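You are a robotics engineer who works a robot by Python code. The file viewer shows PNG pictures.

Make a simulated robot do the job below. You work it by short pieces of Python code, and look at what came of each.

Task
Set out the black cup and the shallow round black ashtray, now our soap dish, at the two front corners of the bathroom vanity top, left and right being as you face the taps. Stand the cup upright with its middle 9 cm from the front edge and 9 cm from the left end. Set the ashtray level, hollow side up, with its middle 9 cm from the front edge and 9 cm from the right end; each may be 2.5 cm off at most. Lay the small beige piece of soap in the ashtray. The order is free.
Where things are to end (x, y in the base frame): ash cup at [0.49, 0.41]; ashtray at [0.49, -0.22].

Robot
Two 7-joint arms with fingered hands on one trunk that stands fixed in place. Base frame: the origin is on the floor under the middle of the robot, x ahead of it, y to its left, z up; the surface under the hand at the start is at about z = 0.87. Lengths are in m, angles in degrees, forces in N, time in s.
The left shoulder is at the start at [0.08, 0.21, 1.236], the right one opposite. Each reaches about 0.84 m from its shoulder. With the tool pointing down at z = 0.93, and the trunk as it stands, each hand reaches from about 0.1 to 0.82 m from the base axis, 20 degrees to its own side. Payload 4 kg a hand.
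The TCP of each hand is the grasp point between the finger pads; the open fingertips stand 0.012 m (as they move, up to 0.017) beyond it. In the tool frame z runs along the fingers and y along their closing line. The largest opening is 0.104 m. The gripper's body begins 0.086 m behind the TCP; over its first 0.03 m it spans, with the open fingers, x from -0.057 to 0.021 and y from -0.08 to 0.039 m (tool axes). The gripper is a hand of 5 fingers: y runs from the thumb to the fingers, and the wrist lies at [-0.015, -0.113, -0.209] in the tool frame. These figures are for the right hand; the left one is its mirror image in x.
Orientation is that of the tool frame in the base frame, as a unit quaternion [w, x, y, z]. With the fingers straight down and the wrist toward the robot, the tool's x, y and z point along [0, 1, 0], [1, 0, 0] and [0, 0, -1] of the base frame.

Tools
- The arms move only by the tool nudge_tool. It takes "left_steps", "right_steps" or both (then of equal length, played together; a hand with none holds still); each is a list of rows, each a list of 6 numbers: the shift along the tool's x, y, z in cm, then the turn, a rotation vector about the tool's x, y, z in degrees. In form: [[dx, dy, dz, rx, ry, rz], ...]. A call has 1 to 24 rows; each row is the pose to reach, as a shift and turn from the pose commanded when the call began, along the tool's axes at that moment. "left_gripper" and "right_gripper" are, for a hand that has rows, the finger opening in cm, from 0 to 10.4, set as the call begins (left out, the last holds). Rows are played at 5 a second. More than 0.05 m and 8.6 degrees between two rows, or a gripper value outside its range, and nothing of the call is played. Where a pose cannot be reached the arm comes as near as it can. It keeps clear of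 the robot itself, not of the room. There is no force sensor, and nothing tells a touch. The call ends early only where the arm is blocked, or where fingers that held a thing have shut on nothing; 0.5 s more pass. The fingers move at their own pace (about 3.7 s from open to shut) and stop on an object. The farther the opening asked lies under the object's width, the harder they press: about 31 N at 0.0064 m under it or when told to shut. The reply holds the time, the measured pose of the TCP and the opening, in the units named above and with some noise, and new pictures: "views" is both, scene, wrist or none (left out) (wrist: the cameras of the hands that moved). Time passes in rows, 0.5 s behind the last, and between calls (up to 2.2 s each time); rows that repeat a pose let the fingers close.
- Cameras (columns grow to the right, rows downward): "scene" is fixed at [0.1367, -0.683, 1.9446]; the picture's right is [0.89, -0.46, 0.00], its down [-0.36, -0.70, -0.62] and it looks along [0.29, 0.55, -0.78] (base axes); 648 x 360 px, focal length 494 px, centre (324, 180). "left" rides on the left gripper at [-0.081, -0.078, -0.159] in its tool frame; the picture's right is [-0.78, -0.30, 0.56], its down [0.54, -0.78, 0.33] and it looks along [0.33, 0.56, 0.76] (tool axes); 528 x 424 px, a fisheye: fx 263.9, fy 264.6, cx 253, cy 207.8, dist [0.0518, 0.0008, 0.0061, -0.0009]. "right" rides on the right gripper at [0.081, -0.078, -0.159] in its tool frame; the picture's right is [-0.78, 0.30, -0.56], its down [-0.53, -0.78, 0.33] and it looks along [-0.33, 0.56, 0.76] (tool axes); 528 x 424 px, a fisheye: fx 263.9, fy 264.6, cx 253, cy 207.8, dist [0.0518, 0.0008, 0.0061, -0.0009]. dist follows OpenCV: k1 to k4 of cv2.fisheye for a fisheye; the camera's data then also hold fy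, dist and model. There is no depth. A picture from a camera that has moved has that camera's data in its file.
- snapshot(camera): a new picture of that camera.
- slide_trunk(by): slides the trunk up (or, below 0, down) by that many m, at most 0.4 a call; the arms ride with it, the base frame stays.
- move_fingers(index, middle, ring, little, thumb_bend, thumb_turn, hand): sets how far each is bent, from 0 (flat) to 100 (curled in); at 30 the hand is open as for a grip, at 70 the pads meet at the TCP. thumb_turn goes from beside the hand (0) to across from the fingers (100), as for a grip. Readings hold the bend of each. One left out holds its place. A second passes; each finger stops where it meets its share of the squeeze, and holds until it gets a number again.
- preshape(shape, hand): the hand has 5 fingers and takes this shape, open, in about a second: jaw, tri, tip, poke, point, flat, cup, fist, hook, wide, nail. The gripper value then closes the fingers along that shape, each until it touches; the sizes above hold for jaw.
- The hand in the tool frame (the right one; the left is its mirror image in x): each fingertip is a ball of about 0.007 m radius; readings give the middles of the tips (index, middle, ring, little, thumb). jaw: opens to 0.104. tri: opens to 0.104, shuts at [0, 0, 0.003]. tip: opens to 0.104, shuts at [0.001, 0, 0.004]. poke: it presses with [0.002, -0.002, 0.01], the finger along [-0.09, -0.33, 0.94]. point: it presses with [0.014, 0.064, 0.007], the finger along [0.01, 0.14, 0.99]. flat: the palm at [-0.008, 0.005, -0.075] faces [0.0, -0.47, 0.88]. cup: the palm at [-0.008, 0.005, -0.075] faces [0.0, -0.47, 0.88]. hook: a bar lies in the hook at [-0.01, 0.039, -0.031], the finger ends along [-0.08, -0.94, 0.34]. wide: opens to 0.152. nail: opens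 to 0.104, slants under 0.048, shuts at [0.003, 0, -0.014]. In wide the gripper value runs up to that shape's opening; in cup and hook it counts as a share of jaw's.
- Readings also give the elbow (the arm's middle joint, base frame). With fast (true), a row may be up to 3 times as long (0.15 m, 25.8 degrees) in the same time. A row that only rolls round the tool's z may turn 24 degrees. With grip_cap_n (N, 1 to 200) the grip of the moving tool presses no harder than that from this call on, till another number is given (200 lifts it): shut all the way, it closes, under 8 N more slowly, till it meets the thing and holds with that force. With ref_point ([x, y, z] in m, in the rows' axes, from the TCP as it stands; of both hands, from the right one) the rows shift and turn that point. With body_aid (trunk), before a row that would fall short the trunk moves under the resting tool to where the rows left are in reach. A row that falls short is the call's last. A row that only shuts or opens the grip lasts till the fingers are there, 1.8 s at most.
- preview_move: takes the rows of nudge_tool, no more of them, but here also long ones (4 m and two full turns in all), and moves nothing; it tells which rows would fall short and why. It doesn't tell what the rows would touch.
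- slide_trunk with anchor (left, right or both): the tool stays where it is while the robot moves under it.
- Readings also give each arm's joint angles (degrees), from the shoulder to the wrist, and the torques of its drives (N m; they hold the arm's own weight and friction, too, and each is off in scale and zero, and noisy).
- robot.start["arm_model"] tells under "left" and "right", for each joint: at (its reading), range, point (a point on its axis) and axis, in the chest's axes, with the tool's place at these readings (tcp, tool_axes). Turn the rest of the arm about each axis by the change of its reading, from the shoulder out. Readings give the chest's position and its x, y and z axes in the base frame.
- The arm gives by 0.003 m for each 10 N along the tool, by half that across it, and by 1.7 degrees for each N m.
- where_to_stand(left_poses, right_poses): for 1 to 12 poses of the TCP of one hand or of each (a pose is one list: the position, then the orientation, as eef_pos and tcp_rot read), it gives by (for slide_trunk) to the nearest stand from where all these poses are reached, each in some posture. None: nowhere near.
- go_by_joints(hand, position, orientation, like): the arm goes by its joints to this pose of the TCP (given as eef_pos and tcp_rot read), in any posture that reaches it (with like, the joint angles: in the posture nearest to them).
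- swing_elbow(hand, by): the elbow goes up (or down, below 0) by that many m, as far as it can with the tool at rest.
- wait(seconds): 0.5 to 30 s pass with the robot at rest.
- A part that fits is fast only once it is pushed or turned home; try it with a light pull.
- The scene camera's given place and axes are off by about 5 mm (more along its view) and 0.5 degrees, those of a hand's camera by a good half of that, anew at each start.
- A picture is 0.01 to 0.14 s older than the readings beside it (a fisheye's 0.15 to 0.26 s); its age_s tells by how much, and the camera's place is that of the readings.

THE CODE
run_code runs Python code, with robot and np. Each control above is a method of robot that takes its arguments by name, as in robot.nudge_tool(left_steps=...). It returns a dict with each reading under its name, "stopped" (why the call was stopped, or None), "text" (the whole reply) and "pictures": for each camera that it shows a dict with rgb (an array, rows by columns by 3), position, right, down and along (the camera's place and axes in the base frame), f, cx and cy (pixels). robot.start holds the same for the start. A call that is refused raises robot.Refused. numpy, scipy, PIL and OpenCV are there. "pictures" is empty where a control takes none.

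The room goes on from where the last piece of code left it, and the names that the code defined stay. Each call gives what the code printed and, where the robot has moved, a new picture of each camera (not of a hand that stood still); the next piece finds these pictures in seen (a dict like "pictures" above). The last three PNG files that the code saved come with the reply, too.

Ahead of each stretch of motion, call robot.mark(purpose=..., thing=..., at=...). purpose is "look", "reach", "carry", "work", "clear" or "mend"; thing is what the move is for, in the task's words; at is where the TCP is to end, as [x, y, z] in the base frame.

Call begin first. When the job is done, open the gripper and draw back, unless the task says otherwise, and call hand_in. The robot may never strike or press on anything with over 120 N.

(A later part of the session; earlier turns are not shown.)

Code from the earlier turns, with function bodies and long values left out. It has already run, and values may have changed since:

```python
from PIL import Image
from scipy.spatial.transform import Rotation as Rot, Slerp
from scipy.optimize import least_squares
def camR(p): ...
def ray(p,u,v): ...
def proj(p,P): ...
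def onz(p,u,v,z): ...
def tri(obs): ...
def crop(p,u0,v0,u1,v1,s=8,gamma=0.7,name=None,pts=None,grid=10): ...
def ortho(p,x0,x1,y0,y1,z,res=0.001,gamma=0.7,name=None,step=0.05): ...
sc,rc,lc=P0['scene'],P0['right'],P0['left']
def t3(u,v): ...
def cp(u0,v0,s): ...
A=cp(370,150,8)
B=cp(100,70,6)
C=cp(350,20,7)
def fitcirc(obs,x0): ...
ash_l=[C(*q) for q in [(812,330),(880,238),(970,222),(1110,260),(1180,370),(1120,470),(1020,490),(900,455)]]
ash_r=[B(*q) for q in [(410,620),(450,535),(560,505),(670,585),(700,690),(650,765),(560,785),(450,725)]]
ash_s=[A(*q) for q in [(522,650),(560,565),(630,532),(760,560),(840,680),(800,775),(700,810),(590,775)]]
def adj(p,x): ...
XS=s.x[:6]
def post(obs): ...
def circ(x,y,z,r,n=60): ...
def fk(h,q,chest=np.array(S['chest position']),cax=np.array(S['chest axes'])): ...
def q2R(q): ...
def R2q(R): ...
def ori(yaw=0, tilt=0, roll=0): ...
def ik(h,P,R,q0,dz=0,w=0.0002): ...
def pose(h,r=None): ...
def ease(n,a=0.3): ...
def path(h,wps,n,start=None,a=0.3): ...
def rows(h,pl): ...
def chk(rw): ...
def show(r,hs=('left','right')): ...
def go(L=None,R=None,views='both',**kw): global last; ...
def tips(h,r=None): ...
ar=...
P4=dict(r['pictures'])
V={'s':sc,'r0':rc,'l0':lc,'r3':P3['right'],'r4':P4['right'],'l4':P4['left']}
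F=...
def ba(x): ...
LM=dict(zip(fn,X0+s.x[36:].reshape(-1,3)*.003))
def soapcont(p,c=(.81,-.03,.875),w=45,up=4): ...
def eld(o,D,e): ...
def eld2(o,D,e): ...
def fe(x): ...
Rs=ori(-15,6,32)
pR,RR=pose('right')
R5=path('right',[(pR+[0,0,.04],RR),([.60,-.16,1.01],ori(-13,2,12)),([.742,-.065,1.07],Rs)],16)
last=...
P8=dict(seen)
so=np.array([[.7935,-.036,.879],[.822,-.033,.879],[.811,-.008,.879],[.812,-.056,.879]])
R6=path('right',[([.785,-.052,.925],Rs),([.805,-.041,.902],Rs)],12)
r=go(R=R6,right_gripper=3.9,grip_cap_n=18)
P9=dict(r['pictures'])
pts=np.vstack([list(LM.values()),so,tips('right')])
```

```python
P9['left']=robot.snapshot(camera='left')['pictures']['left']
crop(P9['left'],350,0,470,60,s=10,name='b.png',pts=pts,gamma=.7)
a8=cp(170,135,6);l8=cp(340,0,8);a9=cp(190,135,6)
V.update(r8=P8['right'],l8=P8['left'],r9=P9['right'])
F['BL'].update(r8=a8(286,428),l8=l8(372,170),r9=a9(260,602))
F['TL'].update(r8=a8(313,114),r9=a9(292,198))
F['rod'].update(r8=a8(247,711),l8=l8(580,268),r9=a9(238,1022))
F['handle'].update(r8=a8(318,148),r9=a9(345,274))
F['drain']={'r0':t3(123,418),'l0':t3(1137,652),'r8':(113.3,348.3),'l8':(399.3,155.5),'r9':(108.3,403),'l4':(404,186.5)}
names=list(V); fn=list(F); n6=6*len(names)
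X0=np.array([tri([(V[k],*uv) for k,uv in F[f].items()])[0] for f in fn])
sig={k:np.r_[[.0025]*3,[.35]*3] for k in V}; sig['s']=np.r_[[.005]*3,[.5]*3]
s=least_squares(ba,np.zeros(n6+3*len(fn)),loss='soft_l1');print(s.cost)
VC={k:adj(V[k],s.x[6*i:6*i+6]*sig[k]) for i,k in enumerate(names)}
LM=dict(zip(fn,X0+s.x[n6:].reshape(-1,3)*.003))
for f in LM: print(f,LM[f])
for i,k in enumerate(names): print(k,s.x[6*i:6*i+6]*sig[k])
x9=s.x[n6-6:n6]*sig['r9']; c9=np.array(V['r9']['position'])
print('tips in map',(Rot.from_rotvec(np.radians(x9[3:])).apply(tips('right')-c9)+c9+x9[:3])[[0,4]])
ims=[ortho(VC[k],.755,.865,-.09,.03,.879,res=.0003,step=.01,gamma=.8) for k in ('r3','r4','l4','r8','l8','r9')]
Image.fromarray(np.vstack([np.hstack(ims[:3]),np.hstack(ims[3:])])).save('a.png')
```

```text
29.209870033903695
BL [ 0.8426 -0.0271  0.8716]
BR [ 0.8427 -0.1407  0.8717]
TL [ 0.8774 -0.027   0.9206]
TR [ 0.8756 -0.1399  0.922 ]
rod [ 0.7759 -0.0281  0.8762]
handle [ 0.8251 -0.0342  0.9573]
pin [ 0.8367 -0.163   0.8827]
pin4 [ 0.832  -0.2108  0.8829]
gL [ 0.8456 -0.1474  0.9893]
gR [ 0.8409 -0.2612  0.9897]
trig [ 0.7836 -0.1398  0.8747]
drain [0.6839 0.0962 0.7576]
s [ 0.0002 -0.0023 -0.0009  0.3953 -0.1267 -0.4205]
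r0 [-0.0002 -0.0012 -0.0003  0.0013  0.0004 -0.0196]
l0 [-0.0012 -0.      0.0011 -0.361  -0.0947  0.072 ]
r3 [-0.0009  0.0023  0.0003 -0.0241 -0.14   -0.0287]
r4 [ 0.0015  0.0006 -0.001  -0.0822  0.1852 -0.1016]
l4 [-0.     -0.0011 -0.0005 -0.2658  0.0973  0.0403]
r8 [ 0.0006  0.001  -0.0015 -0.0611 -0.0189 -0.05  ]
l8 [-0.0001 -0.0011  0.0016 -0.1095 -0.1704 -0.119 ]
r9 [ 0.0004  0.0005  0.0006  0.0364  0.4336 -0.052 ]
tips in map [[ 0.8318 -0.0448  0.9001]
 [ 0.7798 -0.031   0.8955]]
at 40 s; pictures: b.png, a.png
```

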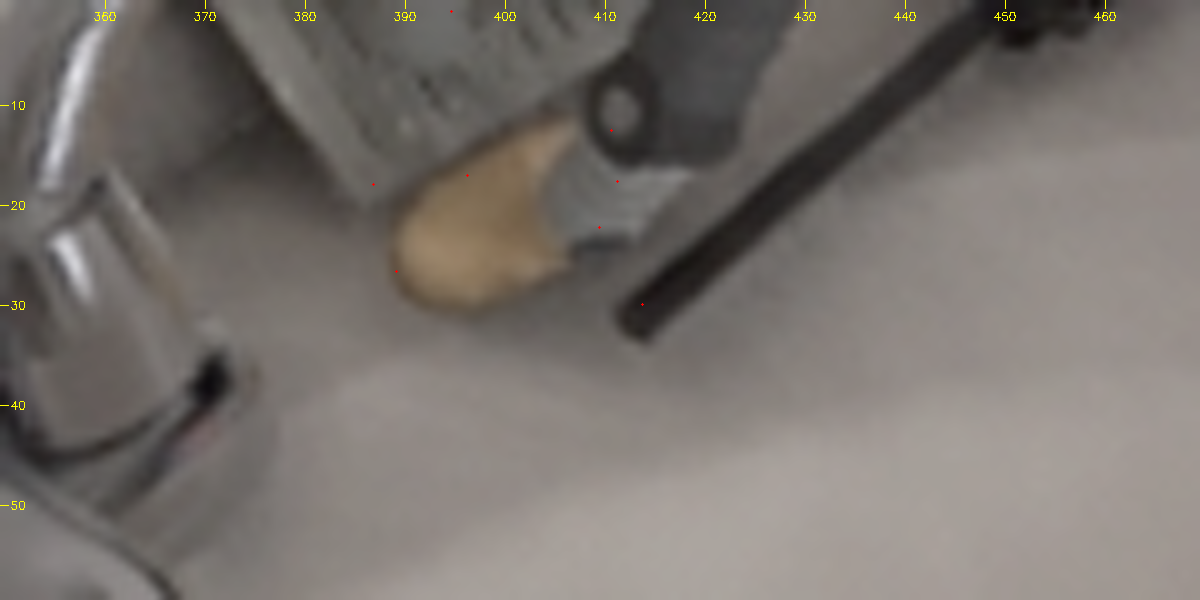

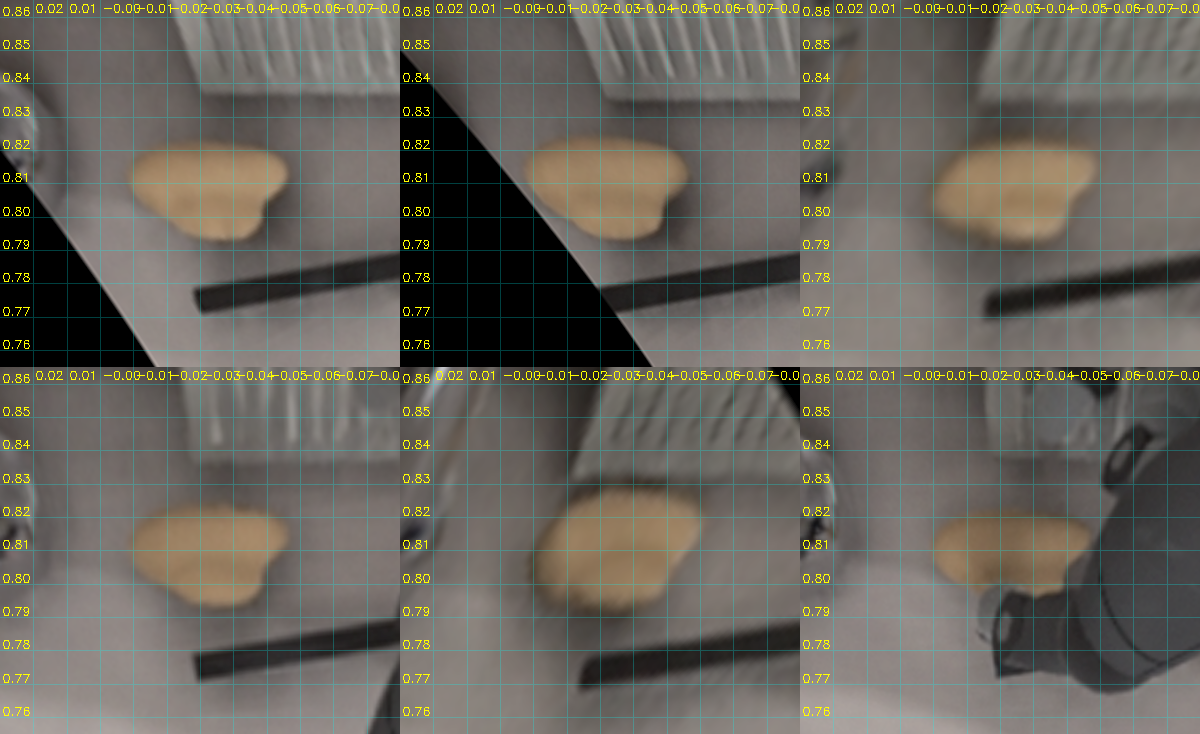

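```python
pR,RR=pose('right')
r=go(R=path('right',[(pR+[.0032,.001,-.006],RR),(pR+[.004,.002,-.0175],RR)],5),right_gripper=3.5,views='wrist')
P10=dict(r['pictures']);P10['left']=robot.snapshot(camera='left')['pictures']['left']
print(tips('right')[[0,4]])
pts=np.vstack([list(LM.values()),so,tips('right')])
crop(P10['right'],190,135,340,330,s=6,name='a.png',pts=pts,gamma=.7)
crop(P10['left'],350,0,470,60,s=10,name='b.png',gamma=.7)
```

```text
stopped None t 41.2 chest [0.0033, 0.001, 1.105]
right [0.81, -0.0396, 0.8851] [-0.126, 0.754, 0.594, 0.251] w 0.0358 tip [56.0, 93.0, 95.0, 96.0, 55.0, 100.0] 
  q [-0.8, 74.3, -39.6, 24.4, 39.2, -40.6, 40.1] 
  tq [-0.36, 18.52, 2.56, 5.28, 0.0, 0.64, -0.08] elbow [0.3656, -0.2195, 1.0073] 
  tips [[0.0004, 0.0238, 0.0042], [-0.0091, -0.0034, -0.0465], [-0.0253, -0.0071, -0.0548], [-0.0364, -0.0081, -0.0616], [-0.0009, -0.0248, 0.0021]]
[[ 0.8338 -0.0435  0.8843]
 [ 0.7866 -0.0328  0.8802]]
at 41 s; pictures: scene, right, a.png, b.png
```

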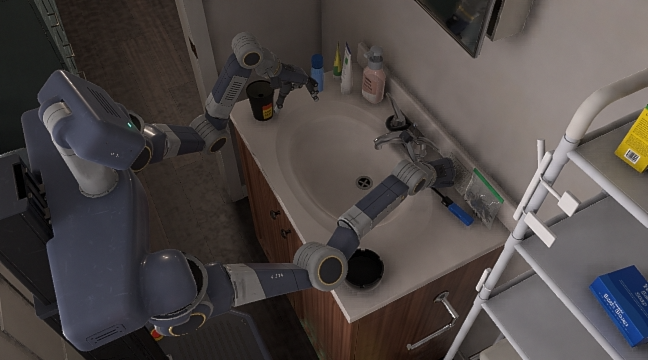

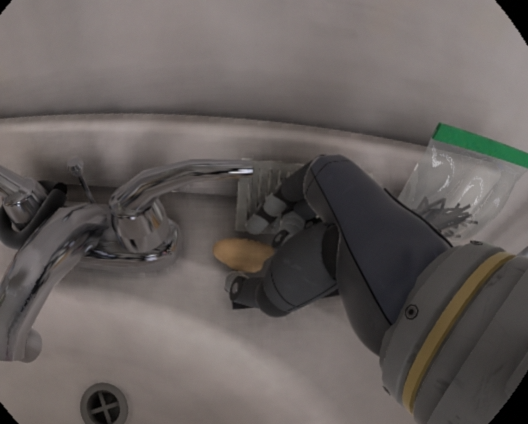

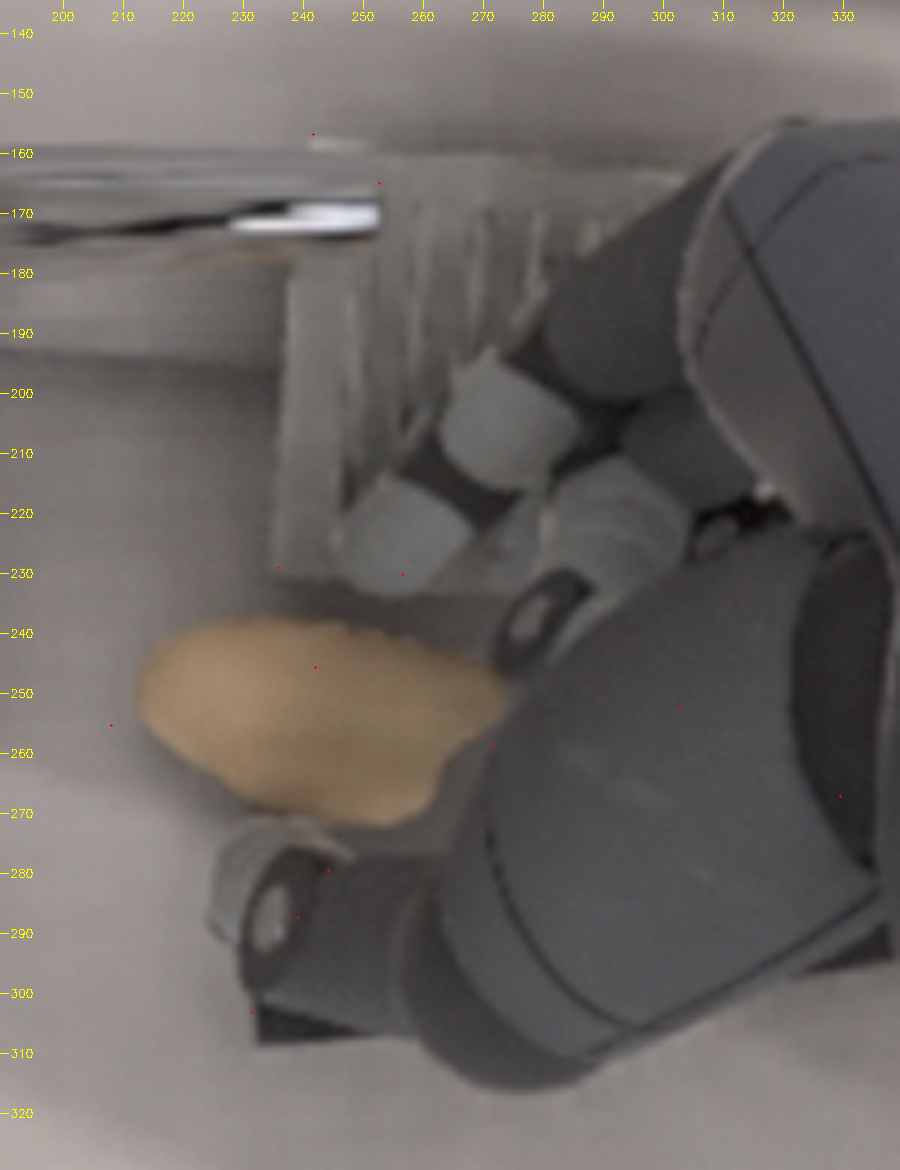

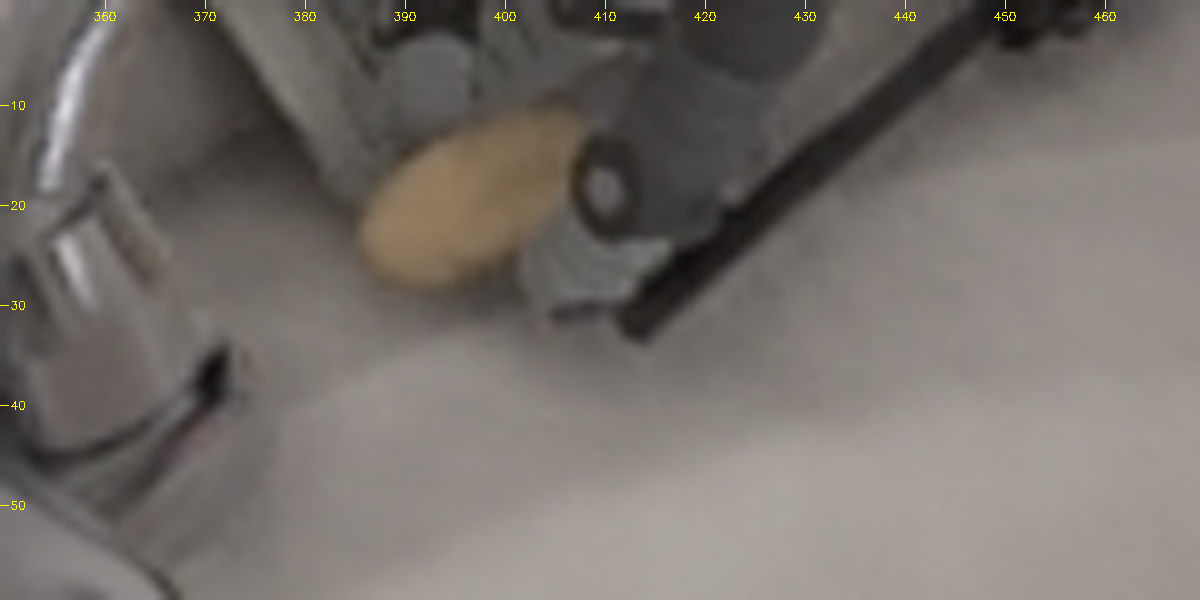

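```python
r=go(R=[pose('right')],right_gripper=0,grip_cap_n=6,views='wrist')
P11=dict(r['pictures']);P11['left']=robot.snapshot(camera='left')['pictures']['left']
print(tips('right')[[0,4]])
crop(P11['right'],190,135,340,330,s=6,name='a.png',pts=tips('right'),gamma=.7)
crop(P11['left'],350,0,470,60,s=10,name='b.png',gamma=.7)
```

```text
stopped None t 42.5 chest [0.0029, 0.0012, 1.105]
right [0.8105, -0.0382, 0.8842] [-0.127, 0.753, 0.595, 0.251] w 0.0202 tip [62.0, 96.0, 98.0, 99.0, 61.0, 100.0] 
  q [-0.8, 74.3, -39.6, 24.3, 39.2, -40.7, 40.1] 
  tq [0.92, 18.52, 1.86, 5.16, -0.2, 0.58, -0.07] elbow [0.3656, -0.2195, 1.0073] 
  tips [[0.0005, 0.0162, 0.0052], [-0.0083, -0.0032, -0.0508], [-0.0248, -0.0063, -0.0592], [-0.0358, -0.0085, -0.066], [0.0013, -0.0193, 0.0036]]
[[ 0.8273 -0.0394  0.8818]
 [ 0.793  -0.0303  0.8798]]
at 43 s; pictures: scene, right, a.png, b.png
```

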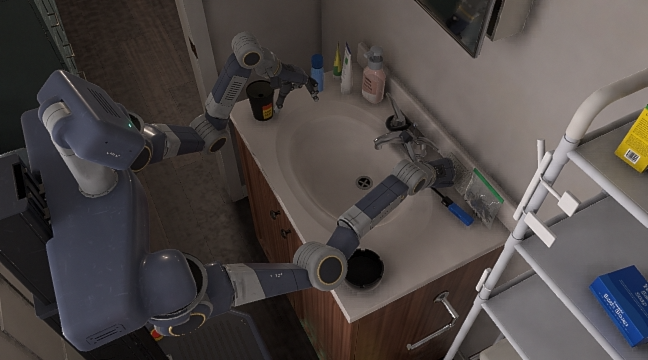

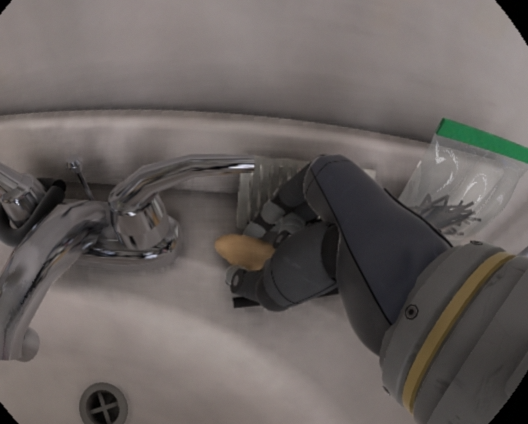

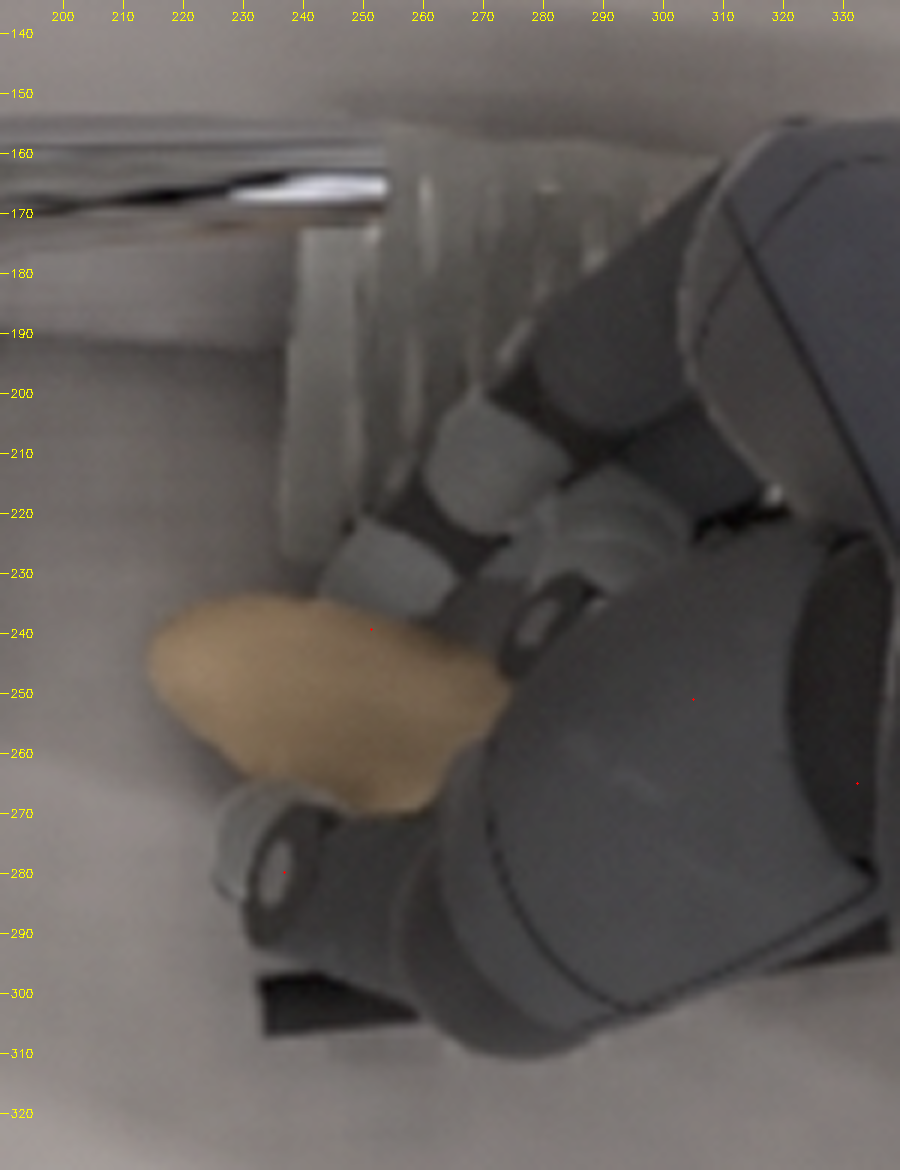

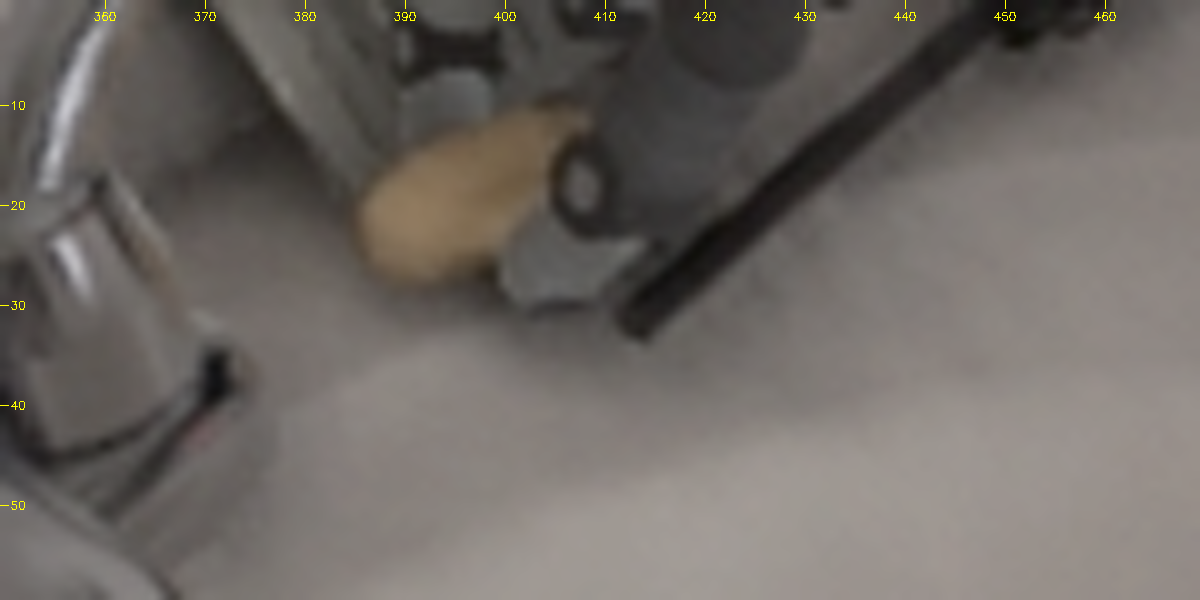

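```python
fl_l=[C(*q) for q in [(850,355),(885,320),(950,307),(1030,322),(1100,365),(1138,430)]]
fl_r=[B(*q) for q in [(430,605),(470,562),(525,552),(590,575),(640,635),(654,695),(640,740)]]
fl_s=[A(*q) for q in [(545,632),(590,598),(650,590),(730,612),(790,660),(810,715)]]
print('floor',fitcirc([(VC['l0'],fl_l),(VC['r0'],fl_r),(VC['s'],fl_s)],[.737,-.24,.875,.045]),'rim',fitcirc([(VC['l0'],ash_l),(VC['r0'],ash_r),(VC['s'],ash_s),(VC['r3'],ar)],[.7,-.25,.9,.05]))
pR,RR=pose('right')
robot.mark(purpose='carry',thing='beige piece of soap',at=[.491,-.216,.892])
r=go(R=path('right',[(pR+[-.002,-.005,.014],RR),(pR+[-.014,-.022,.032],RR)],6),views='wrist')
crop(r['pictures']['right'],190,135,340,330,s=6,name='a.png',gamma=.7)
crop(adj(seen['scene'],XS),320,230,420,330,s=8,name='b.png',gamma=.6,pts=circ(.491,-.217,.901,.0505))
```

```text
floor (array([ 0.7379, -0.2412,  0.8779,  0.0433]), np.float64(0.0018886281950837441)) rim (array([ 0.7359, -0.2416,  0.9031,  0.0505]), np.float64(0.002584765608453256))
stopped None t 44.1 chest [0.0035, 0.0009, 1.105]
right [0.7981, -0.0605, 0.9146] [-0.126, 0.753, 0.595, 0.251] w 0.0205 tip [62.0, 98.0, 99.0, 100.0, 61.0, 100.0] 
  q [4.6, 72.8, -39.5, 35.4, 37.8, -48.0, 42.2] 
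  tq [0.33, 20.17, 3.89, 5.61, 0.03, 0.75, -0.04] elbow [0.3591, -0.2439, 0.9984] 
  tips [[0.0015, 0.0172, 0.004], [-0.009, -0.0033, -0.0535], [-0.0247, -0.0057, -0.0611], [-0.0362, -0.0065, -0.0673], [-0.0001, -0.0199, 0.0025]]
at 44 s; pictures: scene, right, a.png, b.png
```

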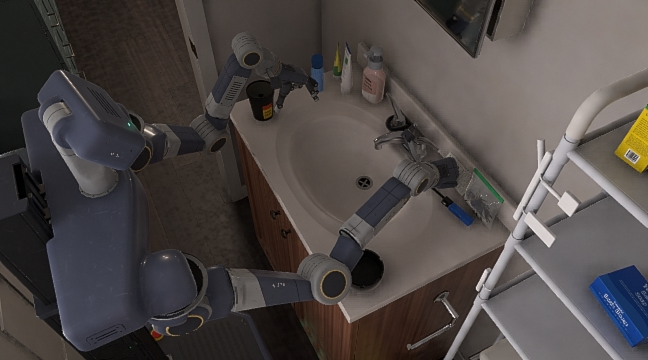

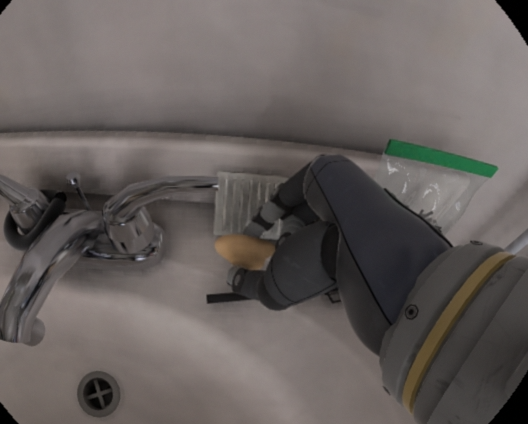

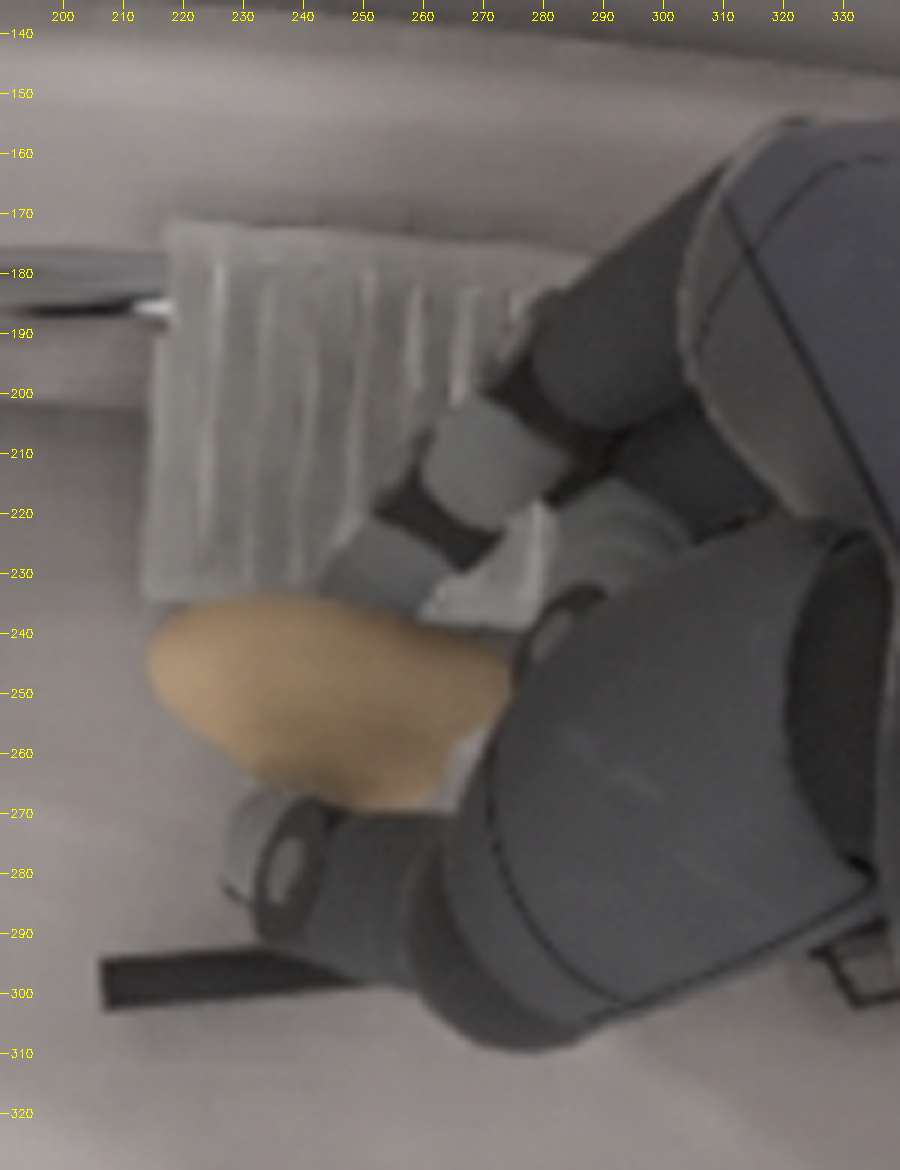

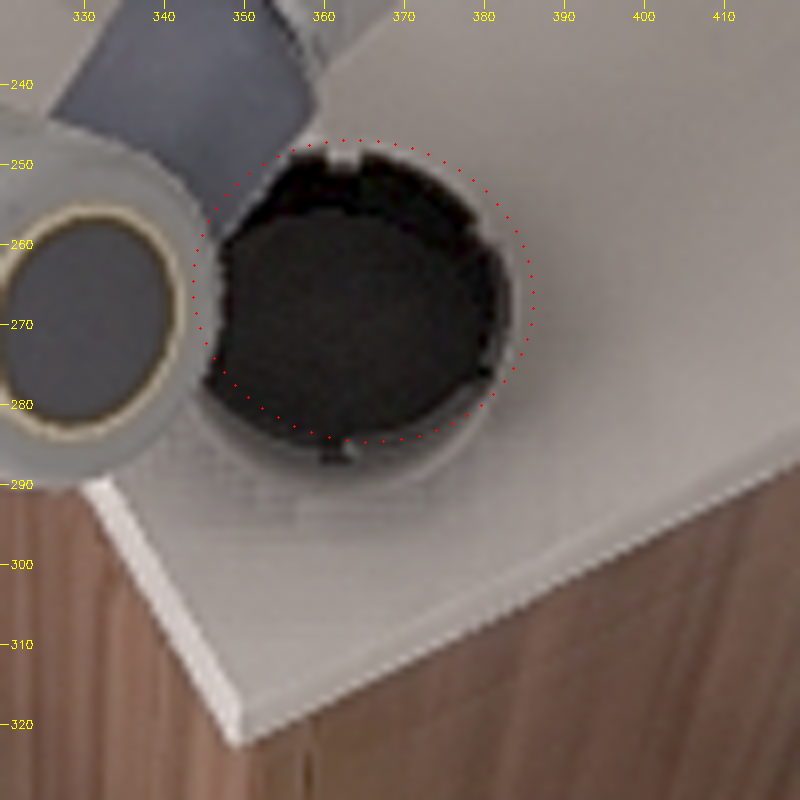

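```python
Rp=ori(-14,5,18)
R7=path('right',[([.66,-.165,.955],ori(-15,6,26)),([.51,-.216,.942],Rp),([.489,-.219,.917],Rp)],16)
q=np.array(last['right_joint angles']);el=[]
for p,R in R7:
    k=ik('right',p,R,q,-.13);q=k[0];el.append(k[3][3])
el=np.array(el); cl=np.hypot(np.maximum(.403-el[:,0],0),np.maximum(el[:,2]-.87,0)); print('elbow clearance',cl.min(),el[-1],q.round())
pv=robot.preview_move(right_steps=rows('right',R7))['text'];print(pv,chk(rows('right',R7)))
if pv.startswith('every') and cl.min()>.1:
    r=go(R=R7)
    P12=dict(r['pictures'])
    crop(P12['right'],160,170,340,350,s=6,name='a.png',gamma=.6,pts=np.vstack([circ(.489,-.217,.902,.0505),circ(.489,-.217,.877,.0433)]))
```

```text
elbow clearance 0.12253176343768406 [ 0.1814 -0.3666  0.8694] [ 52.  41. -49. 119.  32. -94.  40.]
every row is in reach
right fingertips at the last pose, as now bent (base frame): [[0.505, -0.221, 0.916], [0.474, -0.242, 0.967], [0.468, -0.259, 0.969], [0.463, -0.27, 0.97], [0.469, -0.214, 0.914]] (np.float64(3.2), np.float64(1.97))
stopped None t 47.8 chest [0.0034, -0.0003, 1.107]
right [0.4862, -0.2199, 0.9165] [-0.063, 0.775, 0.612, 0.148] w 0.0211 tip [62.0, 98.0, 99.0, 100.0, 61.0, 100.0] 
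  q [54.1, 41.8, -50.7, 120.0, 33.6, -94.8, 41.2] 
  tq [0.87, 8.93, 3.79, 3.62, -0.25, 0.64, -0.02] elbow [0.1789, -0.3716, 0.8725] 
  tips [[0.0004, 0.0173, 0.0041], [-0.0081, -0.0044, -0.0541], [-0.0247, -0.0055, -0.062], [-0.0362, -0.0065, -0.0673], [-0.0001, -0.0199, 0.0025]]
at 48 s; pictures: scene, right, a.png
```

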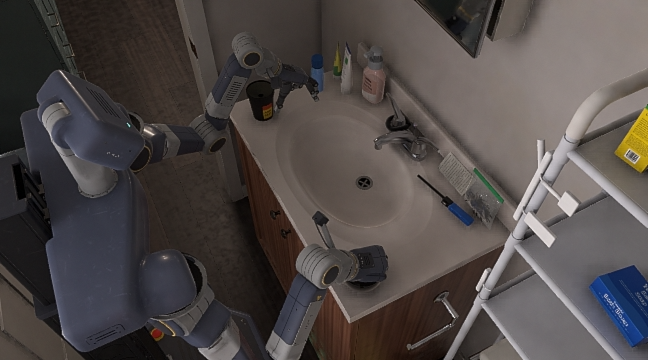

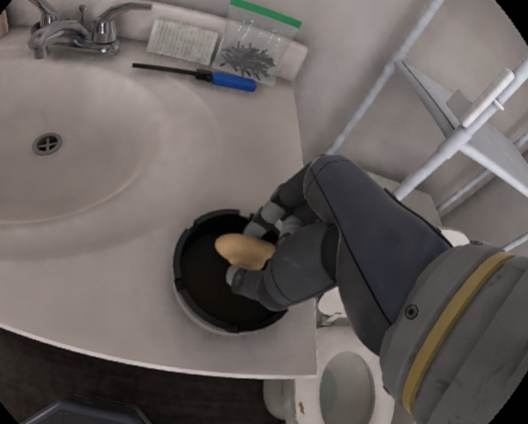

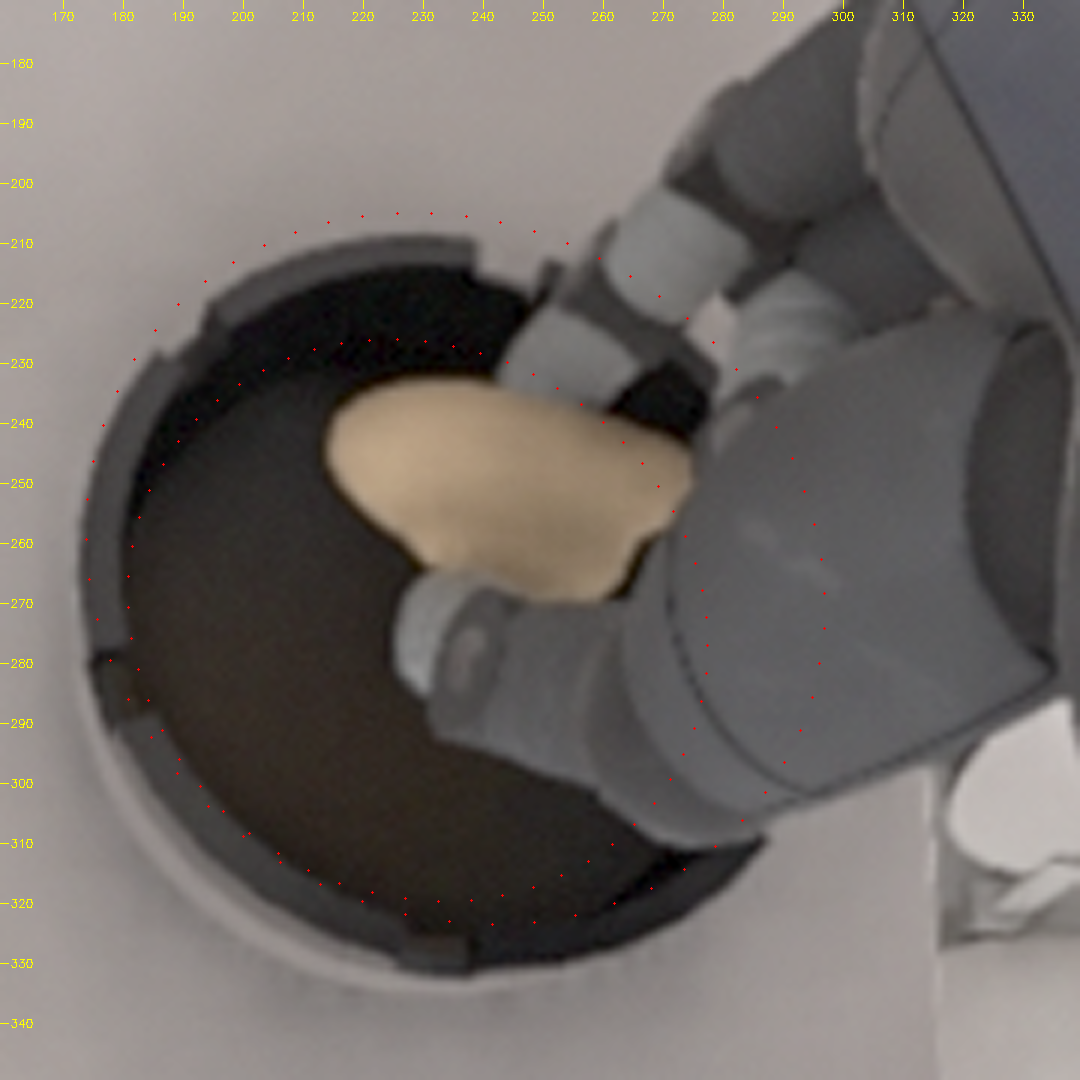

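```python
pR,RR=pose('right')
r=go(R=path('right',[(pR+[-.001,.001,-.0235],RR)],5),views='wrist')
crop(r['pictures']['right'],160,170,340,350,s=6,name='a.png',gamma=.6)
```

```text
stopped None t 49.2 chest [0.0033, -0.0003, 1.107]
right [0.4853, -0.2188, 0.8949] [-0.063, 0.775, 0.612, 0.148] w 0.0211 tip [62.0, 97.0, 99.0, 100.0, 61.0, 100.0] 
  q [56.6, 37.2, -54.4, 119.9, 30.4, -91.1, 39.0] 
  tq [-0.12, 9.32, 4.28, 4.12, -0.15, 0.59, 0.04] elbow [0.1619, -0.3647, 0.863] 
  tips [[0.0004, 0.0173, 0.0041], [-0.0081, -0.0044, -0.0541], [-0.0252, -0.0067, -0.0611], [-0.0362, -0.0065, -0.0673], [0.0007, -0.0194, 0.0032]]
at 49 s; pictures: scene, right, a.png
```

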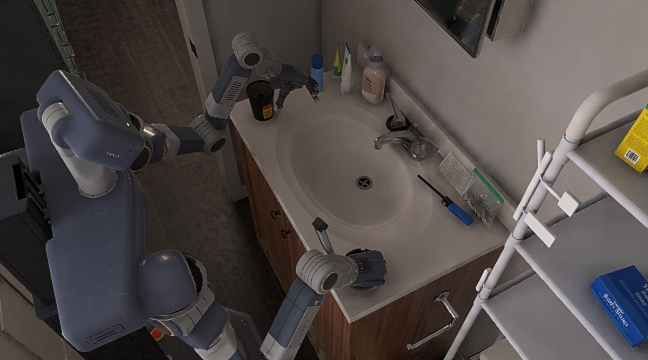

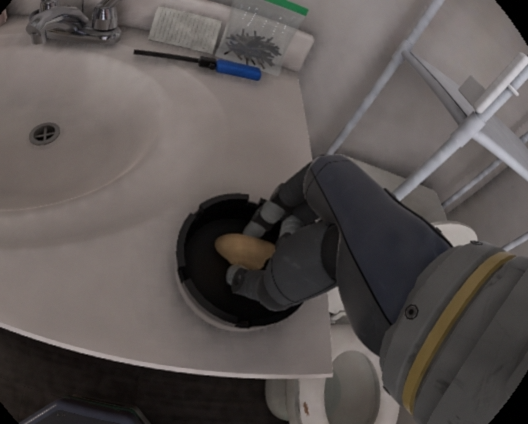

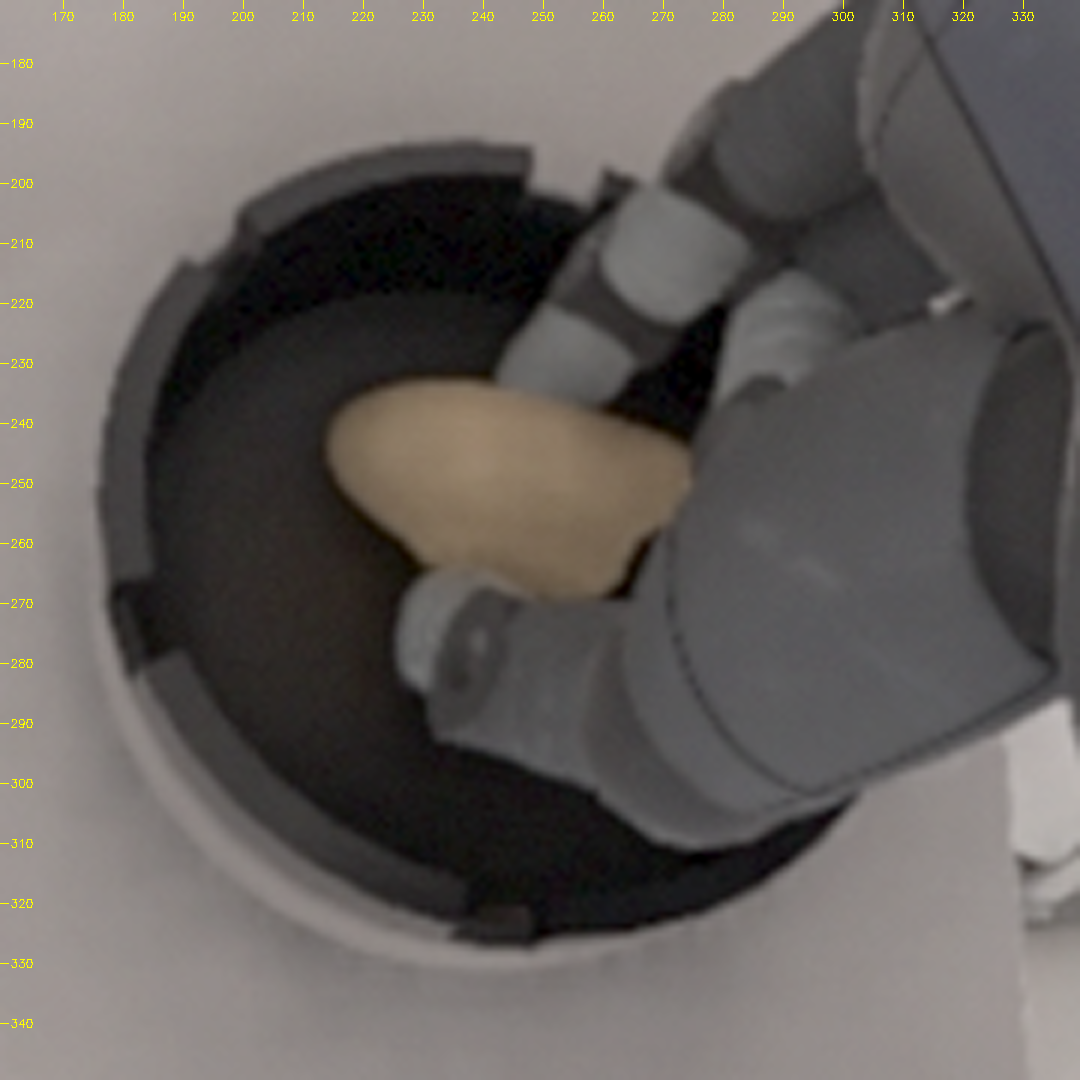

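```python
pR,RR=pose('right')
r=go(R=path('right',[(pR+[0,0,-.0045],RR)],2),views=None)
robot.mark(purpose='clear',thing='beige piece of soap',at=[.50,-.28,1.03])
r=go(R=[pose('right')],right_gripper=4.0,grip_cap_n=18,views='wrist')
crop(r['pictures']['right'],160,170,340,350,s=5,name='a.png',gamma=.6)
if r['right_grip_width']>.035:
    pR,RR=pose('right')
    r=go(R=path('right',[(pR+[-.002,-.005,.04],RR),([.50,-.28,1.03],ori(-12,10,18))],9))
```

```text
stopped None t 49.9 chest [0.0032, -0.0003, 1.107]
right [0.4868, -0.2189, 0.891] [-0.064, 0.775, 0.611, 0.146] w 0.0211 tip [62.0, 97.0, 99.0, 100.0, 61.0, 100.0] 
  q [57.0, 36.3, -54.9, 119.8, 29.7, -90.5, 38.5] 
  tq [0.56, 8.09, 3.39, 3.62, -0.19, 0.68, -0.04] elbow [0.1554, -0.3602, 0.8551] 
  tips [[0.0004, 0.0173, 0.0041], [-0.0079, -0.0043, -0.053], [-0.0252, -0.0067, -0.0611], [-0.0362, -0.0065, -0.0673], [0.0007, -0.0194, 0.0032]]
stopped None t 51.6 chest [0.0032, -0.0002, 1.107]
right [0.4868, -0.2188, 0.8911] [-0.065, 0.774, 0.612, 0.148] w 0.0383 tip [54.0, 93.0, 95.0, 96.0, 56.0, 100.0] 
  q [57.0, 36.2, -54.9, 119.8, 29.7, -90.5, 38.5] 
  tq [0.5, 8.59, 3.87, 3.74, -0.25, 0.65, 0.0] elbow [0.1554, -0.3602, 0.8551] 
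  tips [[0.0005, 0.0269, 0.0035], [-0.0087, -0.0042, -0.0481], [-0.0249, -0.007, -0.056], [-0.0365, -0.008, -0.0619], [0.0001, -0.0285, 0.0029]]
stopped None t 54.4 chest [0.0034, -0.0006, 1.1074]
right [0.4999, -0.2785, 1.0297] [-0.029, 0.757, 0.629, 0.175] w 0.0382 tip [53.0, 93.0, 95.0, 96.0, 56.0, 100.0] 
  q [54.3, 60.5, -34.9, 113.3, 50.9, -100.5, 36.8] 
  tq [0.14, 12.49, 4.31, 0.86, -0.27, 0.66, 0.02] elbow [0.218, -0.4226, 0.9432] 
  tips [[0.0, 0.0282, 0.004], [-0.0087, -0.0045, -0.0483], [-0.0249, -0.007, -0.056], [-0.0365, -0.008, -0.0619], [0.0001, -0.0285, 0.0029]]
at 54 s; pictures: scene, right, a.png
```

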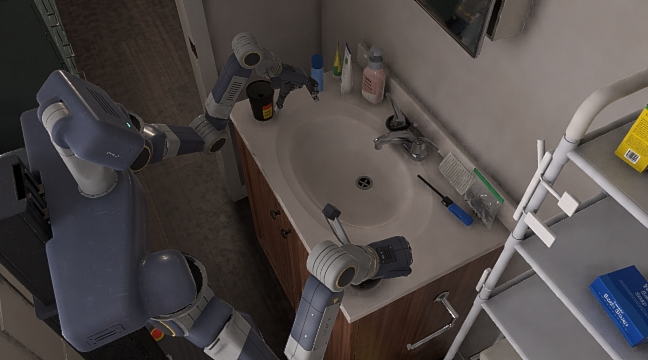

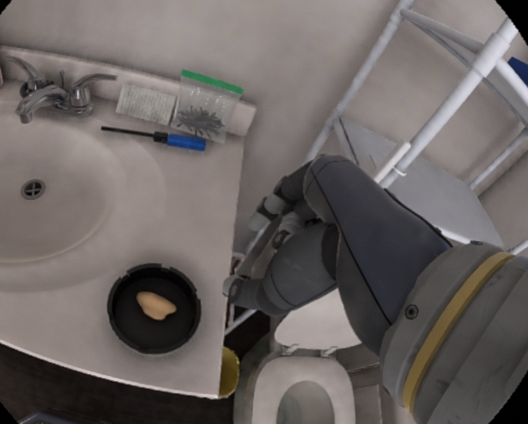

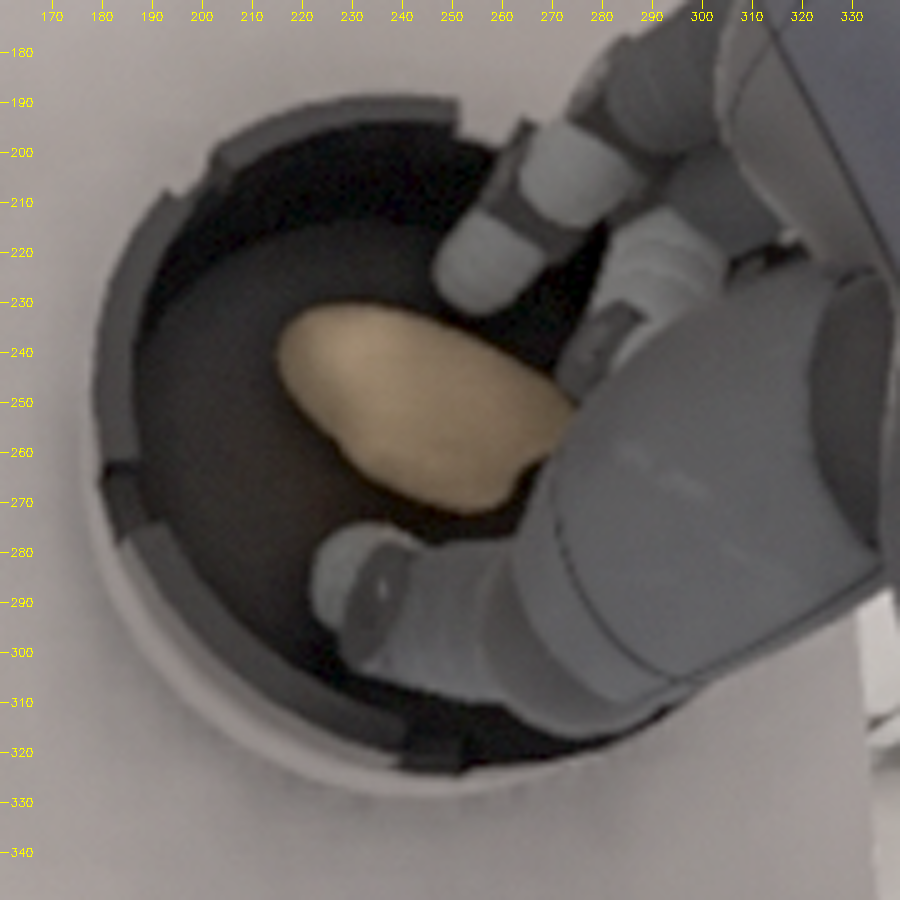

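```python
PF={k:robot.snapshot(camera=k)['pictures'][k] for k in('right','left','scene')}
p=PF['right']
Q=np.array([onz(p,*q,.902) for q in [(107.5,305),(115,282),(150,263),(185,277),(201,308),(190,335),(157,351),(122,338)]])
s=least_squares(lambda x:np.hypot(Q[:,0]-x[0],Q[:,1]-x[1])-x[2],[.49,-.22,.05]); c=onz(p,219,398,.87); print('ashtray',s.x,'corner',c,'from front/right',s.x[:2]-c[:2])
print('cup hole',tri([(PF['left'],202.5,369.5),(P4['left'],267,356)]),'corner',onz(P4['left'],265,413.5,.87))
pts=np.vstack([circ(.49,.408,.968,.042),circ(.49,.408,.87,.03)])
a=crop(PF['left'],140,310,300,424,s=5,pts=pts,gamma=.6); b=crop(P4['left'],190,310,350,424,s=5,pts=pts,gamma=.6)
Image.fromarray(np.vstack([a,b])).save('a.png')
ortho(p,.35,.92,-.36,.2,.87,res=.0007,name='b.png')
Image.fromarray(np.hstack([crop(sc,290,25,520,250,s=3,grid=0),crop(PF['scene'],290,25,520,250,s=3,grid=0)])).save('c.png')
```

```text
ashtray [ 0.4888 -0.2161  0.0504] corner [ 0.4026 -0.3048  0.87  ] from front/right [0.0861 0.0887]
cup hole (array([0.4934, 0.4079, 0.9424]), [array([-0.2, -0.1]), array([0.1, 0.1])]) corner [0.4025 0.4934 0.87  ]
at 54 s; pictures: a.png, b.png, c.png
```

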